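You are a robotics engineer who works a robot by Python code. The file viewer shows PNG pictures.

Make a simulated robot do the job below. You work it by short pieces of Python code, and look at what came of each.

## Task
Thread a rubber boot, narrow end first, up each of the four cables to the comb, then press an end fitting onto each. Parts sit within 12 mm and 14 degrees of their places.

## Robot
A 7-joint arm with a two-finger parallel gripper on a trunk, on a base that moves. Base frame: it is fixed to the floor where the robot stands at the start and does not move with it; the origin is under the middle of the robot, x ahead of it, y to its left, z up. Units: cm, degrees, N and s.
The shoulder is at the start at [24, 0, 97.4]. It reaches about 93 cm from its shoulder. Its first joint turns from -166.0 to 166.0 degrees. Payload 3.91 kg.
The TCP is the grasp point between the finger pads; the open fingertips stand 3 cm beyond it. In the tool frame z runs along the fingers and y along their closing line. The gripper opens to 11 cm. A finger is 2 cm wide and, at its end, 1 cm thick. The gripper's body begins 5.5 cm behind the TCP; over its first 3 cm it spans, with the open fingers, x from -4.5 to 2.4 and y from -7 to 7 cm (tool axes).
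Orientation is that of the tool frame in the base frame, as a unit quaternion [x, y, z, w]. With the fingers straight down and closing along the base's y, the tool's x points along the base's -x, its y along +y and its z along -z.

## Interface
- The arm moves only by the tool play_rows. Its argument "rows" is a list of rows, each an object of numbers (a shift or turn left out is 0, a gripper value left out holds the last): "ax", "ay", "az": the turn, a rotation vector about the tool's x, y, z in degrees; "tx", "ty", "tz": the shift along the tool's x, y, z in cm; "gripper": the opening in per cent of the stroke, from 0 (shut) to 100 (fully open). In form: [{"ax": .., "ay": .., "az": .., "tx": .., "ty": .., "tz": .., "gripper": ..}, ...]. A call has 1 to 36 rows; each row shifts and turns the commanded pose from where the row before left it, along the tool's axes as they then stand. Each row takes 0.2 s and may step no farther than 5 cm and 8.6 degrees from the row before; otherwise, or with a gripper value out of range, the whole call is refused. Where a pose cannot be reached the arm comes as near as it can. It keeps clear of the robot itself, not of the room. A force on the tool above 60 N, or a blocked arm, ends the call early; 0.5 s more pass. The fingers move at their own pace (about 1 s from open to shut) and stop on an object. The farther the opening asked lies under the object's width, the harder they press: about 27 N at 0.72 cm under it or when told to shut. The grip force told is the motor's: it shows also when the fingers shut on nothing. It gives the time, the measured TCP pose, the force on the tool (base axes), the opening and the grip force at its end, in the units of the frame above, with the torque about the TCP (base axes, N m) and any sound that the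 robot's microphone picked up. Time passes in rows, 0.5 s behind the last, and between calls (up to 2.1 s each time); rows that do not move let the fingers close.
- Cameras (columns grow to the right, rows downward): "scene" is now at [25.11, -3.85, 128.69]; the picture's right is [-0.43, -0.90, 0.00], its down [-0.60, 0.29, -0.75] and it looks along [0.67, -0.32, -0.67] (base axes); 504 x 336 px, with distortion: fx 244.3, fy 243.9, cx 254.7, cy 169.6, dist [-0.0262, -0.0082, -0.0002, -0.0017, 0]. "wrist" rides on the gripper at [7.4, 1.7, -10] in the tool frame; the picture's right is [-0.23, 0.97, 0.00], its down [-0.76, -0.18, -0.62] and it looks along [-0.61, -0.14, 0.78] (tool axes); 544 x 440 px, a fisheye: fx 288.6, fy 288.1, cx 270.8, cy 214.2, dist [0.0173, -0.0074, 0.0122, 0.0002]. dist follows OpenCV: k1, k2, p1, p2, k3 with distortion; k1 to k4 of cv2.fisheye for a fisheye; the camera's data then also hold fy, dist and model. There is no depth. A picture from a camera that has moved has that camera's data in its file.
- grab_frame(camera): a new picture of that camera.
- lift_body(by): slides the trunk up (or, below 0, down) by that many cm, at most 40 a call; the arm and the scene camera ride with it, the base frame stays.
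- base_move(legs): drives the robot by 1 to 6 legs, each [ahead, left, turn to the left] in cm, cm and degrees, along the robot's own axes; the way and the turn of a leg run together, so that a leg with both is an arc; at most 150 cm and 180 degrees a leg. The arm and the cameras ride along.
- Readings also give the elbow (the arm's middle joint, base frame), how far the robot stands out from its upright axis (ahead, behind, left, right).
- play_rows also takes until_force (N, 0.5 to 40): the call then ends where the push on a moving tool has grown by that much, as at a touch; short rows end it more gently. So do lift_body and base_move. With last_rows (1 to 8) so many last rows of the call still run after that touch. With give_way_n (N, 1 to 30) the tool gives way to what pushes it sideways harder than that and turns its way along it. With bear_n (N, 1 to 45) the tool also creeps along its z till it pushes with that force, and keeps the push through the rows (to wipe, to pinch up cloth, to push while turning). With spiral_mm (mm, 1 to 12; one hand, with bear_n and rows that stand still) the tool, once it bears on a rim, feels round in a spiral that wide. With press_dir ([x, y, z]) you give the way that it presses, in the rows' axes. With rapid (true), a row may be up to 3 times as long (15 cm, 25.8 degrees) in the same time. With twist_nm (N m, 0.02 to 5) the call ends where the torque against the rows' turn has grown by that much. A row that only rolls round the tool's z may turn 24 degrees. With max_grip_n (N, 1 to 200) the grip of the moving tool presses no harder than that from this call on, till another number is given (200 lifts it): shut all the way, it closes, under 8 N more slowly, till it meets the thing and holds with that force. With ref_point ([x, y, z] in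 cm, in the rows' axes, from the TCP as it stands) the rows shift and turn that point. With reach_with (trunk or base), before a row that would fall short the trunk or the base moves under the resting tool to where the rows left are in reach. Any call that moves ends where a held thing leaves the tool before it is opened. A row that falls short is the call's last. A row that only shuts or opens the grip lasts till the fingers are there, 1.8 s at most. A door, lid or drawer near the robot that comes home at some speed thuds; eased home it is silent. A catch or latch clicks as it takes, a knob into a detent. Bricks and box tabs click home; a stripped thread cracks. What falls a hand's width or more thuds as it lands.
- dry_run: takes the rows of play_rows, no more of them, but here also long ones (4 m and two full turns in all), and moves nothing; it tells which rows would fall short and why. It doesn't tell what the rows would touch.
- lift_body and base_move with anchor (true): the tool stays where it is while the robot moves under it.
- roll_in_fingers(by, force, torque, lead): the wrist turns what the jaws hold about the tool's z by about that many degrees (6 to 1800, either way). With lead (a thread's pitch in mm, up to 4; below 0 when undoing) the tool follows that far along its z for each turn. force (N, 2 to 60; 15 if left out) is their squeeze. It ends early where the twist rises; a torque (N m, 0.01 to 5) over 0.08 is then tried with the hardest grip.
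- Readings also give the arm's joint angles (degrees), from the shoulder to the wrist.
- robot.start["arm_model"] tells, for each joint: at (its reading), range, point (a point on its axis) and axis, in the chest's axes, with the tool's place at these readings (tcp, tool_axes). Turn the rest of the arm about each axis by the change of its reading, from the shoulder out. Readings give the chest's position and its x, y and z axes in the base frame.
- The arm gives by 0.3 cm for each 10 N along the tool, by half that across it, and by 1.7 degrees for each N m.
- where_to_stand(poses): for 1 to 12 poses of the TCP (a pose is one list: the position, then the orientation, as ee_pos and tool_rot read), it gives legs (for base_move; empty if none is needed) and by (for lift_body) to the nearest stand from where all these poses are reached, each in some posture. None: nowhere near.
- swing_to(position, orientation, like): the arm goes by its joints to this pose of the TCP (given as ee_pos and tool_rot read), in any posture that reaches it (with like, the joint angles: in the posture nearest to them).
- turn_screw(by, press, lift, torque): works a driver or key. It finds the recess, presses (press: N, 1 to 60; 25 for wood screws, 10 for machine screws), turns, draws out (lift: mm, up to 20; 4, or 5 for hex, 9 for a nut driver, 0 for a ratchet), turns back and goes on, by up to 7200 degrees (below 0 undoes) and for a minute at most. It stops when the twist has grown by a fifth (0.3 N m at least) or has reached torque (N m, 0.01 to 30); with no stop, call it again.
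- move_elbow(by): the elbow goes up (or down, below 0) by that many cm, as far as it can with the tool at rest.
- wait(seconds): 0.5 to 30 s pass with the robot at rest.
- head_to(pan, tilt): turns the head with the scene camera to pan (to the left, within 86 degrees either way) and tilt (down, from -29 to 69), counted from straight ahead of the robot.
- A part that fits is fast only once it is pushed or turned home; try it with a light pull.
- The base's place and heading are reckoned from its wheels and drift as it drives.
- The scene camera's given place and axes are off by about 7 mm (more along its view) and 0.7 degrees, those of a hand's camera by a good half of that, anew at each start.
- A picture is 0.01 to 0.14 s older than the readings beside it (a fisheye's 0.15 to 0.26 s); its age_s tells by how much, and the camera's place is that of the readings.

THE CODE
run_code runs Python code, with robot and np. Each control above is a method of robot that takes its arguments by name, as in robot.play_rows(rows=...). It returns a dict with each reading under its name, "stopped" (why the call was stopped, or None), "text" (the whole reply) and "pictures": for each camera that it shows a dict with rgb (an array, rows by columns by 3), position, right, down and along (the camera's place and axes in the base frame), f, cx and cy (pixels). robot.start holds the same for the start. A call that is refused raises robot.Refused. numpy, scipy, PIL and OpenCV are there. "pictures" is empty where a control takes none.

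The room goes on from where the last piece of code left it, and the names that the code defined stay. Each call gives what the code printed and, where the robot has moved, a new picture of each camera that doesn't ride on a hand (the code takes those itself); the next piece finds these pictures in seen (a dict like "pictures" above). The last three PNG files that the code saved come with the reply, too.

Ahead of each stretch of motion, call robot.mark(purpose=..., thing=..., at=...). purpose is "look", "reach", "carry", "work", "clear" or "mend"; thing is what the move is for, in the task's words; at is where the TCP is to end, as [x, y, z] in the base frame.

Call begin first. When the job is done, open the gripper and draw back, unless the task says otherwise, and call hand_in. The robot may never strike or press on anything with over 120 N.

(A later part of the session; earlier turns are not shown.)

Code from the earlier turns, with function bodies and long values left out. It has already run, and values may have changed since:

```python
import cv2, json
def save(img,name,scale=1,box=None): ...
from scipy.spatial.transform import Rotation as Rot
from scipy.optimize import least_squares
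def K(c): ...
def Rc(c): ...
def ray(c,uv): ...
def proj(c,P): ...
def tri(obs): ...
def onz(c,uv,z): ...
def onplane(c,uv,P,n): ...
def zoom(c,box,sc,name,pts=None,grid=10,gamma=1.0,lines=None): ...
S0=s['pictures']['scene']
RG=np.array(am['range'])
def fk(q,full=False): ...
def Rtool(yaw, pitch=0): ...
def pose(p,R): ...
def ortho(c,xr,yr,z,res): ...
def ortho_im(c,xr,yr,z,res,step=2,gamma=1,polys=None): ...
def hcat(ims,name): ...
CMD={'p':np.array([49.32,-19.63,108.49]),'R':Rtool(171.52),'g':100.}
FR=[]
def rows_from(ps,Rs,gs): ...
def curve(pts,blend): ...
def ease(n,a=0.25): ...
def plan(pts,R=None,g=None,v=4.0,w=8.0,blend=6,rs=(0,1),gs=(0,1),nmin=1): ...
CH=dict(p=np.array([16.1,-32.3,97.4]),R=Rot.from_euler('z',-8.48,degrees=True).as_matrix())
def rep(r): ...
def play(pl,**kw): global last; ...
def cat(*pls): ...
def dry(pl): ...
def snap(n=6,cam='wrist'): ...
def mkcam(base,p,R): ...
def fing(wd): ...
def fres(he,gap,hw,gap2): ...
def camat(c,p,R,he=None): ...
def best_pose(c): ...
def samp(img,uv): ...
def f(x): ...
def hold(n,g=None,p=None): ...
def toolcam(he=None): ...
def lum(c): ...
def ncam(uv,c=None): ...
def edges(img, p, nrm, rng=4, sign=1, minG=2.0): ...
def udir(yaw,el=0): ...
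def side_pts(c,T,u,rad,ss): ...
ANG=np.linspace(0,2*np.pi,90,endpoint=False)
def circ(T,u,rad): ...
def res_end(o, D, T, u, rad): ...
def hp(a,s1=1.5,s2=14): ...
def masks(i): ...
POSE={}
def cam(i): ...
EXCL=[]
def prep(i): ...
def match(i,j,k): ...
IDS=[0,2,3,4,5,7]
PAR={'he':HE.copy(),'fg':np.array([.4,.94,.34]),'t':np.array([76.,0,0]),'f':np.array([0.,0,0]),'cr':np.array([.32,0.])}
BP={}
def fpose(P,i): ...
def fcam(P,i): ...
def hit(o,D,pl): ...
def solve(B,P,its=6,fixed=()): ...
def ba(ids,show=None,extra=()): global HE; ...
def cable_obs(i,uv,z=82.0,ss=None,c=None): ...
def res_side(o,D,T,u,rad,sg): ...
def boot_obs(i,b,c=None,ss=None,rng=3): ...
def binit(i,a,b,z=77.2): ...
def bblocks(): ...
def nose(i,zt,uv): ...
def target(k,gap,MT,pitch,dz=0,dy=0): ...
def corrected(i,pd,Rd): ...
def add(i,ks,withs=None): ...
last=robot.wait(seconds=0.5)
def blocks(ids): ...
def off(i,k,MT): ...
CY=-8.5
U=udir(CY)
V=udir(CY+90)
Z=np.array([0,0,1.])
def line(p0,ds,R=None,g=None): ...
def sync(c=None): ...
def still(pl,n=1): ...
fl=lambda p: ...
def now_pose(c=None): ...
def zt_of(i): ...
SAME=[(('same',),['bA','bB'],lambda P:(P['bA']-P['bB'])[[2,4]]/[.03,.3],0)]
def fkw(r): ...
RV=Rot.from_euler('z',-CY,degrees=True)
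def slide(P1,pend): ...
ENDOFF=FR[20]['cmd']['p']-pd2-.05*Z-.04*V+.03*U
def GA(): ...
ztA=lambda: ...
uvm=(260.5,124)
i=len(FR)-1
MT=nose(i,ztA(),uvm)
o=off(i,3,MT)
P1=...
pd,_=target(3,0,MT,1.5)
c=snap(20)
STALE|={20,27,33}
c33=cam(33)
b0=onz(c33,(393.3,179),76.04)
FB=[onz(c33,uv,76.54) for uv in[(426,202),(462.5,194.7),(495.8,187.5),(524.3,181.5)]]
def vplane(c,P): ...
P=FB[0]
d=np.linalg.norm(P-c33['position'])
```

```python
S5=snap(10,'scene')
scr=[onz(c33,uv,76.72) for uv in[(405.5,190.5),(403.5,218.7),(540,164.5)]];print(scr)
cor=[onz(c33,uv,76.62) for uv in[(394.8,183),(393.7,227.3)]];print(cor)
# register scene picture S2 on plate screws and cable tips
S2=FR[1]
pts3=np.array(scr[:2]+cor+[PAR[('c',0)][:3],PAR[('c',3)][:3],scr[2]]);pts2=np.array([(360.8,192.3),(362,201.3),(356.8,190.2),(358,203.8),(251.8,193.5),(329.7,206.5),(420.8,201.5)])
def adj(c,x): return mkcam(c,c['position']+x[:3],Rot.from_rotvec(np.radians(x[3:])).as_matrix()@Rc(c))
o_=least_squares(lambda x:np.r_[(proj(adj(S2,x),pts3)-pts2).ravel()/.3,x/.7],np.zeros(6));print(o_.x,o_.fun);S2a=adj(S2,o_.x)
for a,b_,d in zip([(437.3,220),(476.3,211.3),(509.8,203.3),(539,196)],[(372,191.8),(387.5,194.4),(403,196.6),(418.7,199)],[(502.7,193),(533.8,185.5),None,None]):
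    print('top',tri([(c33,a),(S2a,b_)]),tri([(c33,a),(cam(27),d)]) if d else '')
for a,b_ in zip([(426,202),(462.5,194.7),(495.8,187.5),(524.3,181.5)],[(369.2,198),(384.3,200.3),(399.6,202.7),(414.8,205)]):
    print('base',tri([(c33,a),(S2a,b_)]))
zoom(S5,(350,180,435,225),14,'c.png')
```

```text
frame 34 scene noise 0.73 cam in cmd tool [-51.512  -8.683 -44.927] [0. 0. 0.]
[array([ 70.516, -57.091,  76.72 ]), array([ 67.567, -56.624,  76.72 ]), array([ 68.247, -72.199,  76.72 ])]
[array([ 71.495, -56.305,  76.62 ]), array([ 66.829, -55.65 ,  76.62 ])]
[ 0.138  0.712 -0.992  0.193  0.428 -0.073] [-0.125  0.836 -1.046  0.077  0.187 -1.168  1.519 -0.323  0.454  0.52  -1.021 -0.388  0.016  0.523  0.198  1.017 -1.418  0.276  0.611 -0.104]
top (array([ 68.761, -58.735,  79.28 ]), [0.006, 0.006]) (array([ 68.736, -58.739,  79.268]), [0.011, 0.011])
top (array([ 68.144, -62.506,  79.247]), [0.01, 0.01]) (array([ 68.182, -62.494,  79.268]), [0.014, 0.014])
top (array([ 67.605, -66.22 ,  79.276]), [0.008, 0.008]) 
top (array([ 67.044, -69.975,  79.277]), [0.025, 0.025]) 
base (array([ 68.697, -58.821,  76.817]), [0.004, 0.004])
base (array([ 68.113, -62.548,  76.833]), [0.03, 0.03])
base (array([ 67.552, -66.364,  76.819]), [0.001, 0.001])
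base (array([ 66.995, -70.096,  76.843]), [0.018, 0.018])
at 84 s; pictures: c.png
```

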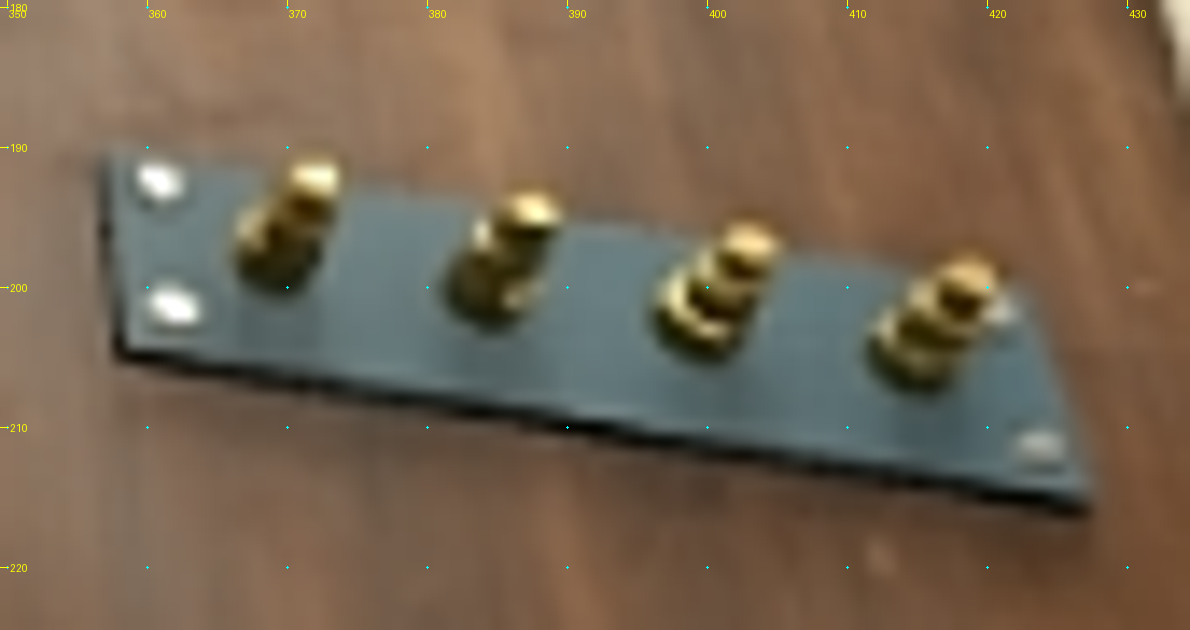

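```python
zoom(S2,(400,70,504,240),6,'a.png')
zoom(S0,(360,45,440,160),9,'b.png')
pts3b=np.array([PAR[('c',k)][:3] for k in range(4)]+scr[:2]+[[68.75,-58.74,79.27],[67.04,-69.98,79.27],PAR['bA'][:3],PAR['bB'][:3],PAR['bC'][:3],[70.15,3.43,77.06]])
pts2b=np.array([(278.5,181),(299.5,176.7),(319.5,171.8),(338.7,167.8),(343,154),(347.8,159.2),(352.5,149.3),(381,143.8),(138.5,197),(174.5,190),(188.6,185),(155.7,219)])
o_=least_squares(lambda x:np.r_[(proj(adj(S0,x),pts3b)-pts2b).ravel()/.5,x/1],np.zeros(6));print(o_.x,o_.fun.round(1));S0a=adj(S0,o_.x)
F4=np.array([67.04,-70,0])
for nm,P in[('bl S0',onz(S0a,(402,152),76.05)),('bl S2',onz(S2a,(444.5,221),76.05)),('br',onz(S0a,(493,136.5),76.05)),('base back',onz(S0a,(370.5,123),76.2))]: print(nm,P,RV.apply(P-F4))
```

```text
[ 0.911  0.593 -1.443  0.299  0.215 -0.338] [ 0.   0.3 -0.1 -0.4 -0.   0.4 -0.1 -0.3 -0.5  0.  -0.1  0.6 -0.5  0.4  0.6 -0.7  0.9  0.2  1.5 -0.7 -0.1 -0.7 -1.6  0.9  0.9  0.6 -1.4  0.3  0.2 -0.3]
bl S0 [ 63.012 -77.1    76.05 ] [-2.934 -7.618 76.05 ]
bl S2 [ 62.962 -76.342  76.05 ] [-3.096 -6.875 76.05 ]
br [  54.035 -118.201   76.05 ] [ -5.738 -49.594  76.05 ]
base back [ 81.635 -81.134  76.2  ] [16.081 -8.854 76.2  ]
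at 84 s; pictures: a.png, b.png
```

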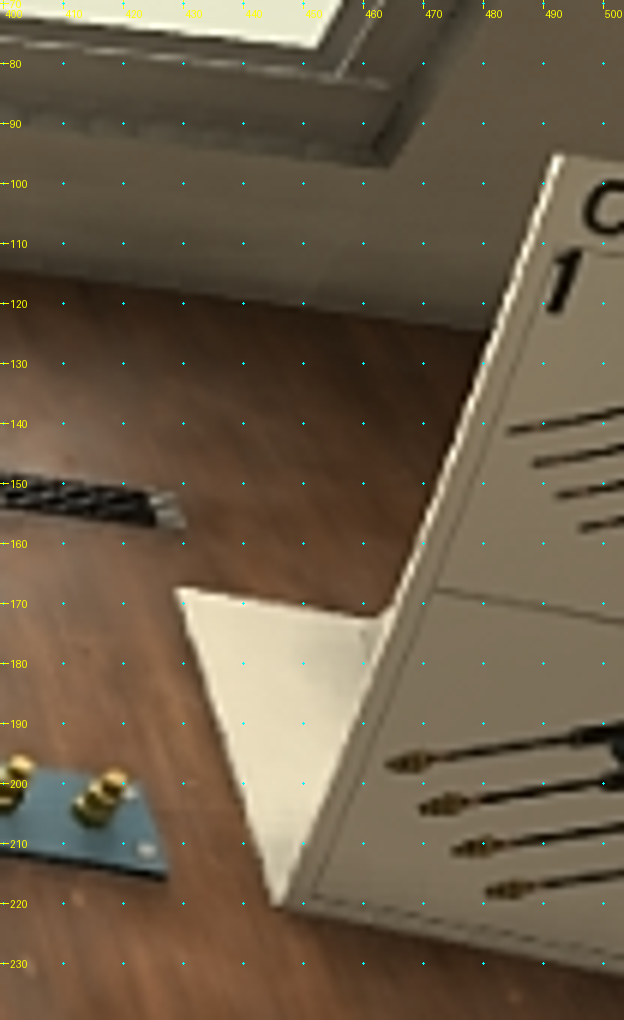

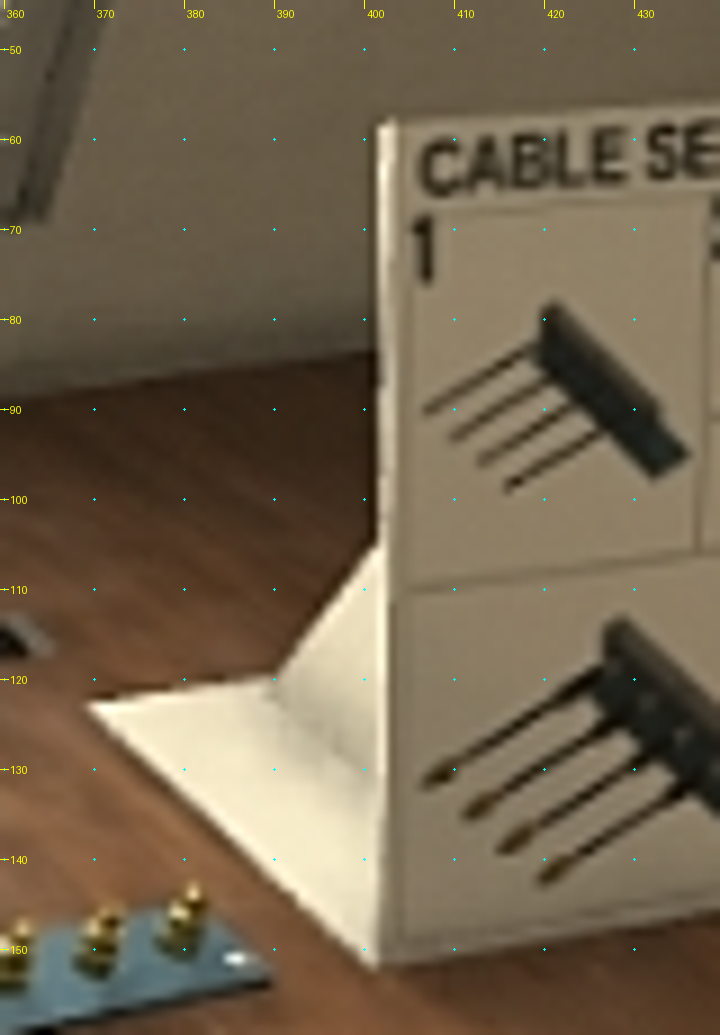

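```python
CB,e1=tri([(S0a,(401.3,152.2)),(S2a,(444.8,221))]);CT,e2=tri([(S0a,(402.5,58)),(S2a,(492.3,95))])
print(CB,e1,RV.apply(CB-F4),CT,e2,RV.apply(CT-F4))
print(tri([(S0a,(369,123)),(S2a,(428.3,167.7))]))
def ik(p,R,dz,elb,qi):
    ch=CH['p']+[0,0,dz];pl_=CH['R'].T@(p-ch);Rl=CH['R'].T@R
    def f(q):
        a,T,pts=fk(q,True);return np.r_[a-pl_,30*Rot.from_matrix(T@Rl.T).as_rotvec(),.3*(pts[3][2]+ch[2]-elb)]
    o=least_squares(f,qi);pts=ch+fk(o.x,True)[2]@CH['R'].T;return o.x,pts,np.abs(o.fun).max()
def segd(a,b,c,d):
    A=a+np.outer(np.linspace(0,1,60),b-a);C=c+np.outer(np.linspace(0,1,60),d-c);return np.linalg.norm(A[:,None]-C[None],axis=2).min()
FP=np.array([[68.75,-58.76],[68.17,-62.5],[67.6,-66.25],[67.04,-70.0]])
qn=np.array(last['joint angles'])
for dz in(15,):
  for k in(0,3):
    for elb in(100,110,118,124):
        q,pts,e=ik(np.r_[FP[k],79.9],Rtool(CY),dz,elb,qn);print('fit',k,elb,q.round(0),pts[3].round(0),round(e,2),'forearm-card',segd(pts[4],pts[5],CB,CT).round(1),'tool-card',segd(pts[5],np.r_[FP[k],85],CB,CT).round(1))
  for k in(0,3):
    for elb in(90,100,110):
        q,pts,e=ik(PAR[('c',k)][:3]-5*U,Rtool(CY,90),dz,elb,np.array([90,70,-70,130,-150,80,40.]));print('cab',k,elb,q.round(0),pts[3].round(0),round(e,2))
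```

```text
[ 62.574 -75.894  76.659] [0.022, 0.022] [-3.546 -6.489 76.659] [ 77.016 -79.154 102.795] [0.013, 0.013] [ 11.22   -7.579 102.795]
(array([ 81.326, -79.837,  76.665]), [0.041, 0.041])
fit 0 100 [  75.   70.  -92.  102. -110.   93.   27.] [ 34. -67. 100.] 0.0 forearm-card 20.4 tool-card 18.2
fit 0 110 [  72.   88. -106.  102.  -96.   75.   31.] [ 35. -69. 110.] 0.0 forearm-card 20.4 tool-card 18.2
fit 0 118 [  66.  102. -119.  102.  -83.   60.   31.] [ 38. -67. 118.] 0.0 forearm-card 20.5 tool-card 18.2
fit 0 124 [  58.  112. -132.  102.  -70.   47.   27.] [ 42. -64. 124.] 0.0 forearm-card 20.5 tool-card 18.2
fit 3 100 [  79.   70.  -87.   90. -110.   93.   10.] [ 31. -67. 100.] 0.0 forearm-card 11.3 tool-card 6.9
fit 3 110 [  77.   88. -105.   90.  -92.   75.   13.] [ 32. -69. 110.] 0.0 forearm-card 11.3 tool-card 6.9
fit 3 118 [  71.  102. -121.   90.  -76.   59.   11.] [ 35. -68. 118.] 0.0 forearm-card 11.3 tool-card 6.9
fit 3 124 [  61.  113. -139.   90.  -57.   46.    4.] [ 40. -65. 124.] 0.0 forearm-card 11.3 tool-card 6.9
cab 0 90 [  62.   57. -151.  135. -245.   98.   98.] [ 37. -60.  90.] 0.0
cab 0 100 [  27.   75. -152.  135. -219.  127.  122.] [ 55. -52. 100.] 0.0
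cab 0 110 [ -16.   92. -167.  135. -158.  135.  182.] [ 62. -28. 110.] 0.0
cab 3 90 [ 144.   57. -156.  137. -270.   21.  111.] [  1. -48.  90.] 0.0
cab 3 100 [ 102.   75. -156.  137. -257.   63.  118.] [ 16. -66. 100.] 0.0
cab 3 110 [  43.   92. -175.  137. -230.  118.  143.] [ 49. -62. 110.] 0.0
at 84 s; pictures: none, as the robot has not moved
```

```python
def ik3(p,R,dz,q3,qi,back=0,side=0):
    ch=CH['p']+[0,0,dz]-back*U+side*V;pl_=CH['R'].T@(p-ch);Rl=CH['R'].T@R
    def f(q):
        a,T,pts=fk(q,True);return np.r_[a-pl_,30*Rot.from_matrix(T@Rl.T).as_rotvec(),.3*(q[2]-q3)]
    o=least_squares(f,qi);pts=ch+fk(o.x,True)[2]@CH['R'].T;return o.x,pts,np.abs(o.fun).max()
for dz,back in[(12,0),(18,0),(10,12)]:
    for k,d in[(0,3),(0,9),(3,3),(3,9)]:
        for q3 in(-50,-80,-110):
            q,pts,e=ik3(PAR[('c',k)][:3]-d*U,Rtool(CY,90),dz,q3,np.array([90,40,q3,130,-40,-60,-80.]),back)
            print(dz,back,'cab',k,d,q.round(0),'elbow',pts[3].round(0),round(e,2),'margin',np.minimum(q-RG[:,0],RG[:,1]-q).min().round(0))
```

```text
12 0 cab 0 3 [  50.  -63.  -40.  138.   69.  -24. -286.] elbow [12. -6. 91.] 3.09 margin -114.0
12 0 cab 0 3 [  46.   54. -121.  138.  -40. -106.  -98.] elbow [ 45. -55.  87.] 12.36 margin 9.0
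12 0 cab 0 3 [  48.   61. -134.  138.  -47. -106.  -87.] elbow [ 45. -58.  90.] 7.07 margin 9.0
12 0 cab 0 9 [  33.  -67.  -35.  142.   99.  -11. -312.] elbow [  3. -11.  93.] 4.44 margin -140.0
12 0 cab 0 9 [  30.   60. -125.  143.  -39. -129.  -92.] elbow [ 51. -50.  89.] 13.38 margin -14.0
12 0 cab 0 9 [  31.   65. -137.  142.  -44. -129.  -81.] elbow [ 52. -52.  92.] 8.23 margin -14.0
12 0 cab 3 3 [ 119.  -66.  -37.  140.   54.  -97. -279.] elbow [ 47. -10.  92.] 3.91 margin -107.0
12 0 cab 3 3 [ 123.   59. -124.  143.   -7.  -26. -126.] elbow [  8. -58.  89.] 13.14 margin 4.0
12 0 cab 3 3 [ 121.   64. -136.  141.  -51.  -30.  -89.] elbow [  8. -59.  91.] 7.88 margin 6.0
12 0 cab 3 9 [ 138.  -69.  -32.  144.   51. -121. -283.] elbow [ 54. -17.  94.] 5.55 margin -111.0
12 0 cab 3 9 [ 141.   65. -127.  148.   27.  -15. -159.] elbow [  0. -52.  92.] 14.1 margin -1.0
12 0 cab 3 9 [ 140.   68. -141.  145.  -60.  -13.  -83.] elbow [ -0. -53.  93.] 9.25 margin 2.0
18 0 cab 0 3 [  50.  -59.  -36.  128.   89.  -23. -303.] elbow [12. -8. 94.] 4.22 margin -131.0
18 0 cab 0 3 [  45.   51. -128.  127.  -46. -103.  -89.] elbow [ 44. -54.  91.] 14.36 margin 12.0
18 0 cab 0 3 [  48.   57. -138.  128.  -51. -103.  -80.] elbow [ 44. -56.  93.] 8.5 margin 9.0
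18 0 cab 0 9 [  32.  -62.  -31.  131.  -49.   14. -160.] elbow [  4. -13.  96.] 5.59 margin 4.0
18 0 cab 0 9 [  29.   56. -132.  131.  -42. -126.  -83.] elbow [ 50. -49.  93.] 15.59 margin -11.0
18 0 cab 0 9 [  31.   60. -142.  131.  -46. -126.  -74.] elbow [ 50. -51.  95.] 9.75 margin -11.0
18 0 cab 3 3 [ 120.  -61.  -33.  130.   58.  -95. -285.] elbow [ 46. -11.  95.] 5.09 margin -113.0
18 0 cab 3 3 [ 125.   55. -131.  131.  -34.  -15. -107.] elbow [  9. -56.  93.] 15.43 margin 16.0
18 0 cab 3 3 [ 122.   59. -141.  130.  -71.  -27.  -72.] elbow [  9. -58.  95.] 9.42 margin 6.0
18 0 cab 3 9 [ 138.  -64.  -28.  134.   53. -119. -290.] elbow [ 53. -18.  97.] 6.74 margin -118.0
18 0 cab 3 9 [ 143.   60. -136.  135.  -98.    3.  -45.] elbow [  1. -50.  95.] 16.71 margin 11.0
18 0 cab 3 9 [ 141.   63. -146.  134. -104.  -13.  -44.] elbow [  1. -51.  96.] 10.89 margin 1.0
10 12 cab 0 3 [  46.  -32.  -50.  129.    2.  -17. -206.] elbow [  6. -17.  76.] 0.0 margin -34.0
10 12 cab 0 3 [  66.  -41.  -64.  127.   10.  -23. -226.] elbow [ 11. -10.  79.] 4.67 margin -54.0
10 12 cab 0 3 [  66.   45. -120.  128.  -47.  -71. -100.] elbow [ 23. -55.  81.] 2.94 margin 19.0
10 12 cab 0 9 [  61.  -59.  -47.  135.   55.  -29. -274.] elbow [ 6. -3. 87.] 0.9 margin -102.0
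10 12 cab 0 9 [  58.   42. -112.  134.  -40.  -85. -111.] elbow [ 26. -52.  80.] 9.67 margin 13.0
10 12 cab 0 9 [  60.   55. -126.  135.  -46.  -88.  -94.] elbow [ 27. -57.  85.] 4.92 margin 12.0
10 12 cab 3 3 [  90.  -38.  -50.  130.   52.  -54. -256.] elbow [ 20. -12.  78.] 0.0 margin -84.0
10 12 cab 3 3 [ 106.  -44.  -62.  129.   42.  -64. -256.] elbow [ 27. -12.  81.] 5.31 margin -84.0
10 12 cab 3 3 [ 106.   48. -122.  130.  -36.  -33. -106.] elbow [  6. -57.  82.] 3.49 margin 17.0
10 12 cab 3 9 [ 110.  -61.  -45.  137.   52.  -82. -274.] elbow [31. -7. 88.] 1.5 margin -102.0
10 12 cab 3 9 [ 113.   48. -115.  138.   -3.  -34. -134.] elbow [  3. -56.  82.] 10.63 margin 9.0
10 12 cab 3 9 [ 111.   58. -128.  137.  -41.  -36.  -97.] elbow [  2. -59.  86.] 5.54 margin 10.0
at 84 s; pictures: none, as the robot has not moved
```

```python
cb=np.array([2.48,-30.43,0])-13*U
ring=[[cb+34*udir(a) for a in range(0,361,10)],[np.array([2.48,-30.43,0])+34*udir(a) for a in range(0,361,10)]]
hcat([ortho_im(cam(i),(-70,60),(-100,50),0,.25,step=20,gamma=.6,polys=ring) for i in(5,18,31)],'a.png')
def ikm(p,R,dz,qi,back=0,side=0,wq=.02):
    ch=CH['p']+[0,0,dz]-back*U+side*V;pl_=CH['R'].T@(p-ch);Rl=CH['R'].T@R;mid=RG.mean(1);hw=(RG[:,1]-RG[:,0])/2
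    def f(q):
        a,T=fk(q);return np.r_[10*(a-pl_),300*Rot.from_matrix(T@Rl.T).as_rotvec(),wq*(q-qi),.05*np.maximum(0,np.abs(q-mid)-hw+25)]
    o=least_squares(f,qi);pts=ch+fk(o.x,True)[2]@CH['R'].T;return o.x,pts,np.abs(o.fun[:6]).max()/10
for dz,back,side in[(15,13,0),(15,13,-6),(10,15,-4)]:
    for k in(0,3):
        T=PAR[('c',k)][:3];q=np.array([80,45,-120,128,-45,-60,-100.]);out=[]
        for d in(2,9): q,pts,e=ikm(T-d*U,Rtool(CY,90),dz,q,back,side);print(dz,back,side,'cab',k,d,q.round(0),pts[3].round(0))
        for t in np.linspace(0,1,12):
            q,pts,e=ikm((T-9*U)*(1-t)+t*np.r_[FP[2],86],Rtool(CY,90*(1-t)),dz,q,back,side);out.append(np.minimum(q-RG[:,0],RG[:,1]-q))
        q,pts,e=ikm(np.r_[FP[2],80],Rtool(CY),dz,q,back,side)
        print('   pick',q.round(0),pts[3].round(0),round(e,2),'margins',np.min(out,0).round(0))
```

```text
15 13 0 cab 0 2 [  74.   40. -126.  119.  -57.  -62.  -93.] [ 19. -53.  84.]
15 13 0 cab 0 9 [  73.   48. -138.  127.  -61.  -75.  -88.] [ 19. -56.  86.]
   pick [  54.   85. -102.   61.   91.  -77. -172.] [ 33. -62. 108.] 0.0 margins [88. 30.  9. 12. 70. 34.  0.]
15 13 0 cab 3 2 [  98.   54. -129.  121.  -59.  -40.  -78.] [  8. -59.  90.]
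15 13 0 cab 3 9 [ 108.   59. -140.  129.  -68.  -43.  -74.] [  2. -59.  92.]
   pick [  54.   86. -103.   61.   93.  -76. -173.] [ 33. -62. 109.] 0.0 margins [56. 21.  7. 15. 67. 35.  0.]
15 13 -6 cab 0 2 [  66.   31. -121.  116.  -60.  -63.  -98.] [ 20. -54.  81.]
15 13 -6 cab 0 9 [  64.   40. -133.  123.  -61.  -78.  -93.] [ 21. -57.  83.]
   pick [  54.   82.  -98.   69.   85.  -80. -164.] [ 32. -68. 107.] 0.0 margins [93. 39. 15. 14. 78. 29.  9.]
15 13 -6 cab 3 2 [  90.   51. -130.  122.  -58.  -49.  -83.] [ 11. -64.  88.]
15 13 -6 cab 3 9 [  96.   57. -142.  130.  -64.  -56.  -79.] [  7. -66.  91.]
   pick [  53.   87. -105.   69.   93.  -75. -164.] [ 33. -68. 110.] 0.0 margins [69. 25.  5. 13. 67. 37.  9.]
10 15 -4 cab 0 2 [  64.   35. -114.  121.  -51.  -63. -104.] [ 19. -53.  77.]
10 15 -4 cab 0 9 [  68.   41. -128.  130.  -55.  -74. -100.] [ 19. -56.  79.]
   pick [  51.   84.  -92.   63.   86.  -85. -168.] [ 32. -65. 104.] 0.0 margins [92. 36. 20. 11. 77. 24.  4.]
10 15 -4 cab 3 2 [  90.   53. -122.  126.  -47.  -47.  -91.] [ 10. -63.  84.]
10 15 -4 cab 3 9 [  99.   58. -134.  135.  -54.  -50.  -87.] [  4. -64.  86.]
   pick [  51.   88.  -99.   63.   92.  -81. -168.] [ 32. -65. 106.] 0.0 margins [65. 24. 13. 10. 68. 30.  4.]
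at 84 s; pictures: a.png
```

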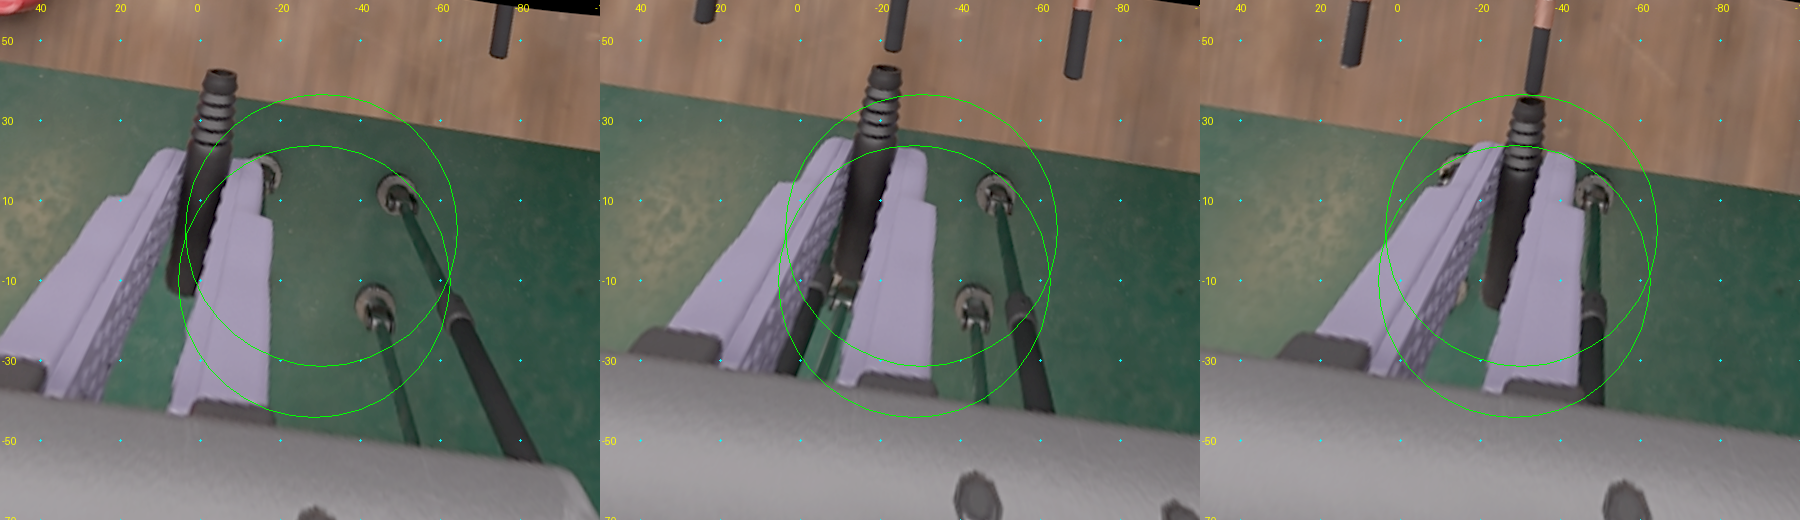

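```python
for dz,back,side in[(0,20,-16),(8,20,-16),(8,22,-22),(8,18,-12)]:
    print('---',dz,back,side)
    for k in(0,3):
        T=PAR[('c',k)][:3];q=np.array([50,35,-90,120,-35,-60,-110.]);out=[]
        for d in(2,8): q,pts,e=ikm(T-d*U,Rtool(CY,90),dz,q,back,side);print('cab',k,d,q.round(0),pts[3].round(0))
        for t in np.linspace(0,1,12):
            q,pts,e=ikm((T-8*U)*(1-t)+t*np.r_[FP[2],86],Rtool(CY,90*(1-t)),dz,q,back,side);out.append(np.minimum(q-RG[:,0],RG[:,1]-q))
        q,pts,e=ikm(np.r_[FP[2],80],Rtool(CY),dz,q,back,side)
        print('   pick',q.round(0),pts[3].round(0),round(e,2),'margins',np.min(out,0).round(0))
    q,pts,e=ikm(np.r_[FP[3],80],Rtool(CY+80),dz,qn,back,side);print('   pick4',q.round(0),pts[3].round(0),round(e,2))
```

```text
--- 0 20 -16
cab 0 2 [  22.   42.  -81.  111.  -39.  -77. -112.] [ 27. -56.  71.]
cab 0 8 [  25.   38.  -87.  120.  -44.  -83. -115.] [ 25. -56.  69.]
   pick [  37.   93.  -90.   56.   93.  -92. -160.] [ 32. -70.  99.] 0.0 margins [119.  27.  60.  22.  70.  17.  11.]
cab 3 2 [  61.   41.  -95.  126.  -31.  -61. -117.] [ 15. -67.  70.]
cab 3 8 [  70.   41. -107.  136.  -35.  -66. -117.] [ 12. -68.  70.]
   pick [  37.   93.  -90.   56.   93.  -92. -160.] [ 32. -70.  99.] 0.0 margins [94. 27. 40. 11. 70. 18. 11.]
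   pick4 [ 39.  93. -90.  54. -88.  92. -65.] [ 31. -71.  99.] 0.0
--- 8 20 -16
cab 0 2 [  26.   36.  -87.  105.  -48.  -71. -105.] [ 23. -56.  76.]
cab 0 8 [  32.   32.  -96.  113.  -53.  -76. -107.] [ 20. -56.  75.]
   pick [  37.   84.  -87.   56.   83.  -89. -161.] [ 32. -70. 102.] 0.0 margins [120.  37.  51.  25.  80.  20.  12.]
cab 3 2 [  67.   39. -106.  119.  -43.  -55. -106.] [ 13. -67.  77.]
cab 3 8 [  75.   41. -119.  128.  -47.  -61. -104.] [  9. -69.  77.]
   pick [  37.   84.  -88.   56.   84.  -88. -161.] [ 32. -70. 102.] 0.0 margins [89. 36. 28. 17. 79. 21. 12.]
   pick4 [ 38.  86. -92.  53. -92.  86. -65.] [ 31. -70. 103.] 0.0
--- 8 22 -22
cab 0 2 [ 11.  43. -81.  94. -45. -75. -99.] [ 25. -57.  79.]
cab 0 8 [  14.   38.  -86.  102.  -49.  -81. -102.] [ 23. -58.  77.]
   pick [  28.   83.  -85.   50.   81.  -90. -159.] [ 32. -71. 101.] 0.0 margins [129.  38.  61.  34.  83.  20.  14.]
cab 3 2 [  52.   34.  -96.  113.  -45.  -58. -108.] [ 14. -68.  75.]
cab 3 8 [  61.   35. -110.  122.  -48.  -63. -107.] [ 11. -70.  75.]
   pick [  28.   83.  -85.   50.   82.  -89. -159.] [ 32. -71. 101.] 0.0 margins [103.  37.  37.  23.  82.  20.  14.]
   pick4 [ 31.  86. -91.  48. -92.  86. -62.] [ 31. -72. 103.] 0.0
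--- 8 18 -12
cab 0 2 [  38.   31.  -94.  112.  -50.  -67. -108.] [ 22. -54.  74.]
cab 0 8 [  46.   30. -106.  120.  -54.  -74. -109.] [ 19. -55.  74.]
   pick [  43.   84.  -89.   61.   84.  -88. -162.] [ 32. -69. 102.] 0.0 margins [111.  36.  41.  19.  79.  21.  10.]
cab 3 2 [  76.   44. -113.  123.  -42.  -54. -102.] [ 12. -67.  79.]
cab 3 8 [  83.   47. -124.  132.  -47.  -59. -100.] [  8. -68.  80.]
   pick [  43.   85.  -91.   61.   86.  -87. -162.] [ 32. -69. 102.] 0.0 margins [81. 35. 23. 13. 76. 23. 10.]
   pick4 [ 44.  86. -92.  57. -92.  86. -67.] [ 31. -69. 103.] 0.0
at 84 s; pictures: none, as the robot has not moved
```

```python
print([onz(cam(5),uv,0).round(0) for uv in[(515,285),(535,255)]],[onz(cam(30),uv,0).round(0) for uv in[(512,268),(535,245)]])
robot.mark(purpose='clear',thing='rubber boot',at=fl(CMD['p']+8*Z))
r=play(hold(1,23));assert r['width']>2.1
last=robot.lift_body(by=8);CMD['p']=CMD['p']+8*Z;CHO=dict(CH);CH=dict(p=CH['p']+8*Z,R=CH['R']);rep(last)
for j,f_ in enumerate(FR): f_['read']['CH']=CHO
def fkw(r):
    C=r.get('CH',CH);p,T=fk(r['joint angles']);return C['p']+C['R']@p,C['R']@T
c=snap(8);c['read']['CH']=CH;save(c['rgb'],'a.png',2)
robot.mark(purpose='reach',thing='end fitting',at=[67.0,-70.0,79.9])
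last=robot.base_move(legs=[[-20,-16,0]]);print(last['text'])
d=-20*udir(-8.48)-16*udir(81.52);CMD['p']=CMD['p']+d;CH=dict(p=CH['p']+d,R=CH['R']);rep(last);print(CH)
c=snap(12);save(c['rgb'],'w.png',2)
```

```text
[array([-147., -147.,    0.]), array([-112., -156.,    0.])] [array([-108., -156.,    0.]), array([ -92., -172.,    0.])]
t 84.5 stop None | cmd [ 78.501 -48.798  84.711] ee-cmd [ 0.069 -0.152 -0.001] fk-cmd [ 0.047 -0.081 -0.049] drot [-0.07  0.01  0.21]
   F [0.4, 0.3, -0.7] M [0.0, -0.03, 0.04] w 2.5 gf 0.0 q [54.3, 95.1, -83.6, 92.9, -85.5, 95.0, 39.2] elbow [45.56, -64.04, 101.11] chest [16.12, -32.38, 97.43] [-48.9, 19.3]
   >> mean force: [-0.21, 0.03, 0.13]
   >> joints allow a turn about the tool's z of: [130.0, -210.0]
t 86.1 stop None | cmd [ 78.501 -48.798  92.711] ee-cmd [-0.031 -0.132 -0.121] fk-cmd [ 0.007 -0.101 -0.433] drot [-0.07  0.01  0.21]
   F [0.7, 0.0, 0.9] M [0.0, 0.03, 0.0] w 2.5 gf 0.2 q [54.3, 94.1, -83.2, 93.1, -86.5, 95.5, 39.3] elbow [45.47, -64.03, 108.8] chest [16.09, -32.29, 105.76] [-56.9, 11.3]
frame 35 wrist noise 4.64 cam in cmd tool [ 7.361  1.909 -9.907] [0. 0. 0.]
time: 88.3
ee_pos: [56.19, -62.27, 92.72]
tool_rot: [0.997, -0.078, 0.013, 0.002]
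force: [0.6, 1.2, -0.3]
moment: [0.0, 0.02, 0.03]
width: 2.5
gripper_force: 0.1
joint angles: [54.3, 94.2, -83.1, 93.1, -86.4, 95.5, 39.3]
elbow: [23.26, -77.53, 108.69]
trunk travel left (down, up): [-57.2, 11.0]
robot x, y, heading: [-20.21, -43.34, -8.7]
stands out: [87.9, 34.0, 34.0, 34.0]
chest position: [-6.13, -45.39, 105.74]
chest axes: [[0.9884, -0.1522, 0.0002], [0.1522, 0.9884, 0.0], [-0.0002, 0.0, 1.0]]
head pan, tilt: [12.0, 45.0]
t 88.3 stop None | cmd [ 56.36  -61.674  92.711] ee-cmd [-0.17  -0.596  0.009] fk-cmd [ 0.021 -0.074 -0.299] drot [-0.06  0.01 -0.25]
   F [0.6, 1.2, -0.3] M [0.0, 0.02, 0.03] w 2.5 gf 0.1 q [54.3, 94.2, -83.1, 93.1, -86.4, 95.5, 39.3] elbow [23.26, -77.53, 108.69] chest [-6.13, -45.39, 105.74] [-57.2, 11.0]
{'p': array([ -6.041, -45.176, 105.4  ]), 'R': array([[ 0.989,  0.147,  0.   ],
       [-0.147,  0.989, -0.   ],
       [-0.   ,  0.   ,  1.   ]])}
frame 36 wrist noise 2.54 cam in cmd tool [ 7.366  2.459 -9.937] [0. 0. 0.]
at 88 s; pictures: scene, a.png, w.png
```

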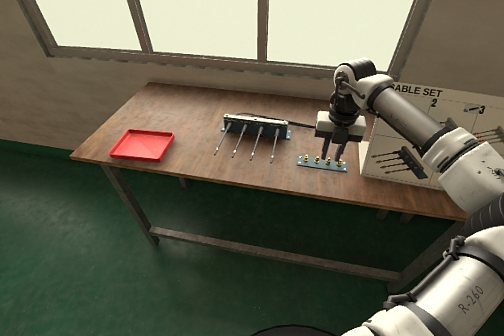

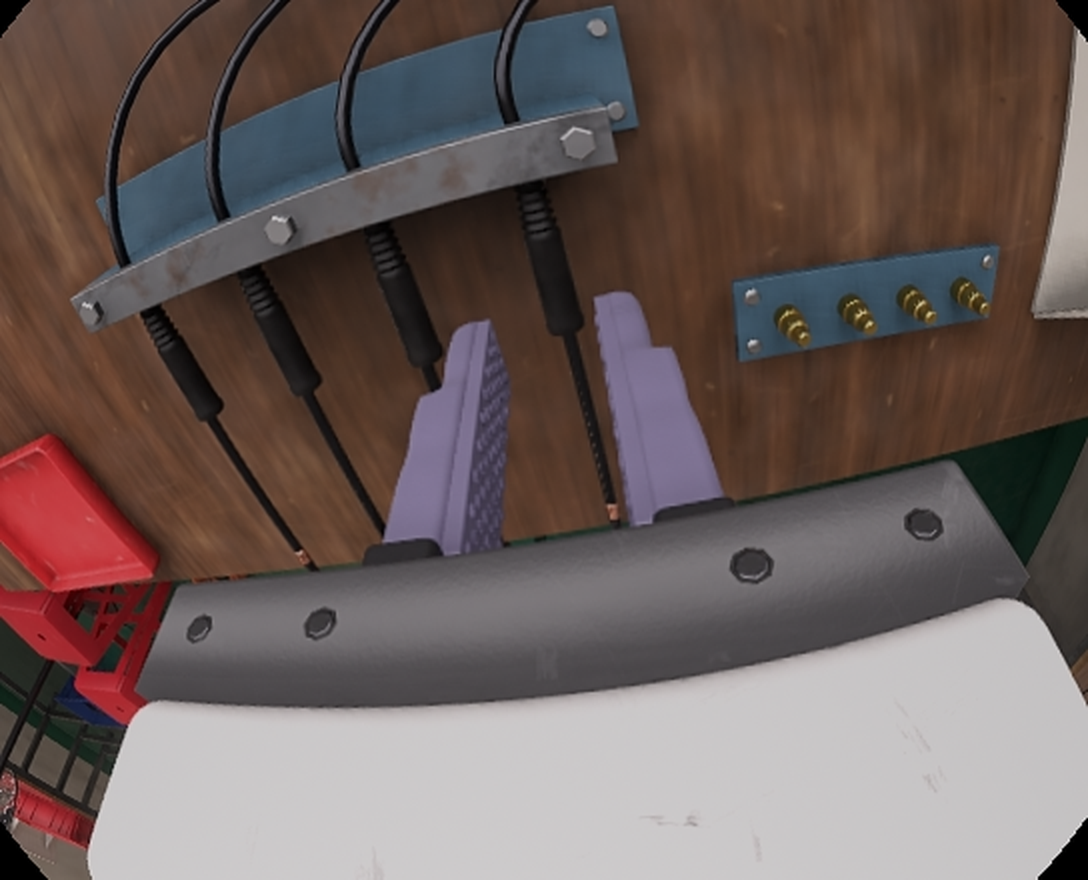

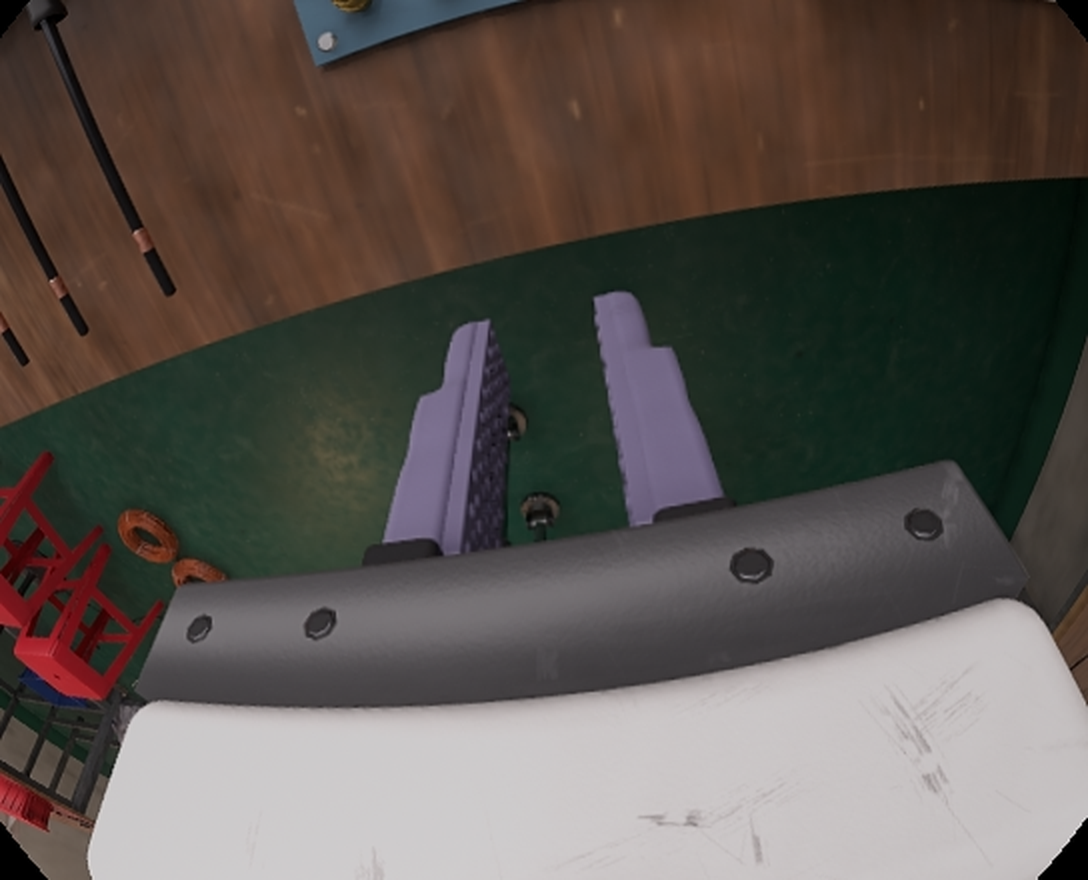

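```python
CH=dict(p=np.array([-6.13,-45.39,105.72]),R=Rot.from_euler('z',-8.755,degrees=True).as_matrix())
FR[35]['read']['CH']=dict(p=CHO['p']+[0,0,8.33],R=CHO['R'])
def fkw(r):
    p,T=fk(r['joint angles'])
    if 'CH' in r: C=r['CH'];return C['p']+C['R']@p,C['R']@T
    dn,up=r['trunk travel left (down, up)'];z=(r['chest position'][2]+97.4-dn-48.9+97.4+19.35-up)/3
    return np.r_[CH['p'][:2],z]+CH['R']@p,CH['R']@T
p,R=best_pose(FR[36]);CMD['p']=p+[0,.05,.05];CMD['R']=Rot.from_euler('z',-.28,degrees=True).as_matrix()@CMD['R']
PAR['od']=np.zeros(4);OC=np.array([62.,-50,0])
def odm(od,p,R):
    Rz=cv2.Rodrigues(np.array([0,0,np.radians(od[3])]))[0];return OC+Rz@(p-OC)+od[:3],Rz@R
def odinv(p,R):
    od=PAR['od'];Rz=cv2.Rodrigues(np.array([0,0,np.radians(od[3])]))[0];return OC+Rz.T@(p-od[:3]-OC),Rz.T@R
_b3=blocks
def blocks(ids):
    B=[]
    for b in _b3(ids):
        if b[0][0]=='prior' and b[0][1]>=36:
            i=b[0][1]
            def f(P,i=i):
                p,R=fpose(P,i);p2,R2=odm(P['od'],*BP[i]);k=4 if i in STALE else 1
                return np.r_[(p-p2)/.06/k,np.degrees(cv2.Rodrigues(R@R2.T)[0].ravel() if False else Rot.from_matrix(R@R2.T).as_rotvec())/.08/k]
            b=(b[0],[i,'od'],f,0)
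        B.append(b)
    B.append((('od',),['od'],lambda P:P['od']/[1,1,.1,1],0))
    return B
def pnp(i,pts,uvs):
    PAR.setdefault(i,np.zeros(6));x0=PAR[i].copy()
    def f(x):
        PAR[i]=x;return np.r_[(proj(camat(FR[i],*fpose(PAR,i)),pts)-np.array(uvs)).ravel(),(x-x0)/[1,1,.15,.15,.15,.6]]
    o=least_squares(f,x0);PAR[i]=o.x;POSE[i]=fpose(PAR,i);print('pnp',o.x,o.fun.round(1))
EXCL+=[(np.r_[FP[k],z],1.3) for k in range(4) for z in(77,78,79)]
pnp(36,[PAR[('c',3)][:3],PAR[('c',2)][:3],PAR[('c',1)][:3],scr[1]],[(84.5,146),(41.3,165.7),(11,181),(163,20.5)])
STALE|={35,36}
add(35,[],[13,20,27,33,30,31]);add(36,[2,3],[23,30,31,33,35]);ba(IDS,show=[35,36],extra=bblocks()+SAME)
c35=cam(35)
for uv in[(516,158),(538,15)]: q=onz(c35,uv,76.05);print('card base',q,RV.apply(q-F4))
# hand model vs card
def boxpts(x,y,z,st=.8): return np.stack(np.meshgrid(*[np.linspace(a,b,int((b-a)/st)+2) for a,b in(x,y,z)]),-1).reshape(-1,3)
cyl=np.array([[5*np.cos(a),5*np.sin(a),z] for a in ANG[::4] for z in np.arange(-26,-10,1.)])
sph=np.random.RandomState(0).randn(200,3);sph=3.4*sph/np.linalg.norm(sph,axis=1)[:,None]+[8.3,1.9,-11.2]
HAND=np.vstack([boxpts((-4.5,2.6),(-7,7),(-11.5,-5.5)),cyl,sph,boxpts((-1,1),(-3,3),(-5.5,3))])
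ce=(CT-CB);cl=np.linalg.norm(ce);ce/=cl;cw=udir(-102.7);cn=np.cross(ce,cw);cn/=np.linalg.norm(cn)
def card_d(P):
    d=P-CB;a=d@ce;b=d@cw;n=d@cn;return np.sqrt((a-np.clip(a,0,cl))**2+(b-np.clip(b,0,42))**2+n**2)
def clear(pl): return np.array([card_d(p+HAND@R.T).min() for p,R in zip(pl[0],pl[1])]).round(1)
for y in(70,80,90,100): print(y,clear(([np.r_[FP[3],z] for z in(79.8,82,85)],[Rtool(CY+y)]*3)))
for y in(-20,0): print('f3',y,clear(([np.r_[FP[2],z] for z in(79.8,82,85)],[Rtool(CY+y)]*3)))
```

```text
pnp [ 0.129  0.041 -0.134 -0.117  0.014  0.402] [-1.9  1.   1.4 -0.5  1.4 -0.7 -0.1 -0.3  0.1  0.  -0.9 -0.8  0.1  0.7]
[(13, 112, 0), (20, 138, 0), (27, 155, 0), (33, 127, 0), (30, 55, 0), (31, 59, 0)]
[(23, 61, 38), (30, 93, 33), (31, 94, 31), (33, 18, 0), (35, 97, 0)]
{'prior': 0.48, 'he': 0.59, 'pl': 0.24, 'cp': 0.03, 't': 0.71, 'f': 0.42, 'cab': 0.38, 'od': 0.08, 'bp': 0.11, 'boot': 0.61, 'same': 1.96}
35 [-0.011  0.01   0.047  0.025 -0.047 -0.066] +- [0.024 0.023 0.019 0.018 0.021 0.02 ]
36 [ 0.109  0.026 -0.061  0.031  0.025 -0.007] +- [0.029 0.03  0.021 0.018 0.018 0.018]
od [ 0.104  0.024 -0.009 -0.005] +- [0.243 0.237 0.092 0.304]
he [ 0.046 -0.257  0.004 -0.615  0.198  0.49 ] +- [0.028 0.016 0.053 0.033 0.031 0.033]
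fg [0.177 0.931 0.147] +- [0.043 0.016 0.055]
t [76.041 -0.054 -0.014] +- [0.054 0.031 0.023]
f [ 0.233 -0.004  0.001] +- [0.127 0.082 0.031]
cr [ 0.305 -0.156] +- [0.003 0.052]
('c', 0) [ 64.261 -28.474  82.042  -8.696   0.977] +- [0.027 0.02  0.056 0.164 0.683]
('c', 1) [ 63.353 -34.397  82.041  -8.434   0.394] +- [0.028 0.021 0.055 0.199 0.524]
('c', 2) [ 62.452 -40.326  82.028  -8.506   0.147] +- [0.03  0.023 0.055 0.142 0.289]
('c', 3) [ 61.56  -46.252  82.03   -8.619  -0.087] +- [0.032 0.025 0.056 0.163 0.429]
bD [70.164  3.427 77.2   88.836 -0.   ] +- [1.    0.028 1.    5.    5.   ]
bB [ 78.213  -3.436  77.065 -39.306  -1.734] +- [0.021 0.022 0.058 0.098 0.264]
bC [ 78.514  -7.329  77.071 -12.424  -1.372] +- [0.02  0.022 0.057 0.136 0.222]
bA [ 79.787   6.179  77.027 -27.137  -1.318] +- [0.023 0.026 0.059 0.188 0.287]
br [0.708] +- [0.003]
card base [ 62.689 -76.9    76.05 ] [-3.283 -7.467 76.05 ]
card base [ 80.415 -80.434  76.05 ] [14.77  -8.343 76.05 ]
70 [0.6 0.5 0.5]
80 [1.7 1.5 1.5]
90 [2.4 2.4 2.6]
100 [2.5 2.8 3.2]
f3 -20 [3.3 3.1 3.1]
f3 0 [3.6 3.7 4.1]
at 88 s; pictures: none, as the robot has not moved
```

```python
pg,Rg=odinv(np.r_[FP[3],83.6],Rtool(CY+90))
pl=plan([pg+4.5*V-1*U+2.5*Z,pg],Rg,g=27,rs=(0,.85),blend=5)
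cd=clear(pl);print(cd,len(cd));dry(pl);assert cd.min()>2.2
r=play(still(pl,2))
c=snap(16);i=len(FR)-1;save(c['rgb'],'w.png',2);zoom(c,(205,0,335,200),5,'a.png',gamma=.7)
```

```text
[14.4 14.2 14.1 13.1 11.8 10.9 10.1  8.8  7.2  5.8  4.9  4.7  4.8  4.   3.2  2.7  2.5] 17
every row is in reach
t 92.1 stop None | cmd [ 66.938 -70.023  83.609] ee-cmd [-0.018  0.023  0.011] fk-cmd [-0.01  -0.006 -0.104] drot [-0.17 -0.15  0.15]
   F [-0.6, 0.6, 1.1] M [0.02, 0.01, -0.02] w 2.79 gf 0.0 q [38.5, 88.3, -89.9, 54.4, -91.6, 89.1, -74.5] elbow [30.83, -70.95, 104.84] chest [-6.15, -45.4, 105.73] [-57.2, 11.0]
   >> mean force: [0.15, 0.0, 0.12]
   >> joints allow a turn about the tool's z of: [250.0, -90.0]
frame 37 wrist noise 4.18 cam in cmd tool [ 7.201  1.818 -9.961] [0. 0. 0.]
at 92 s; pictures: scene, w.png, a.png
```

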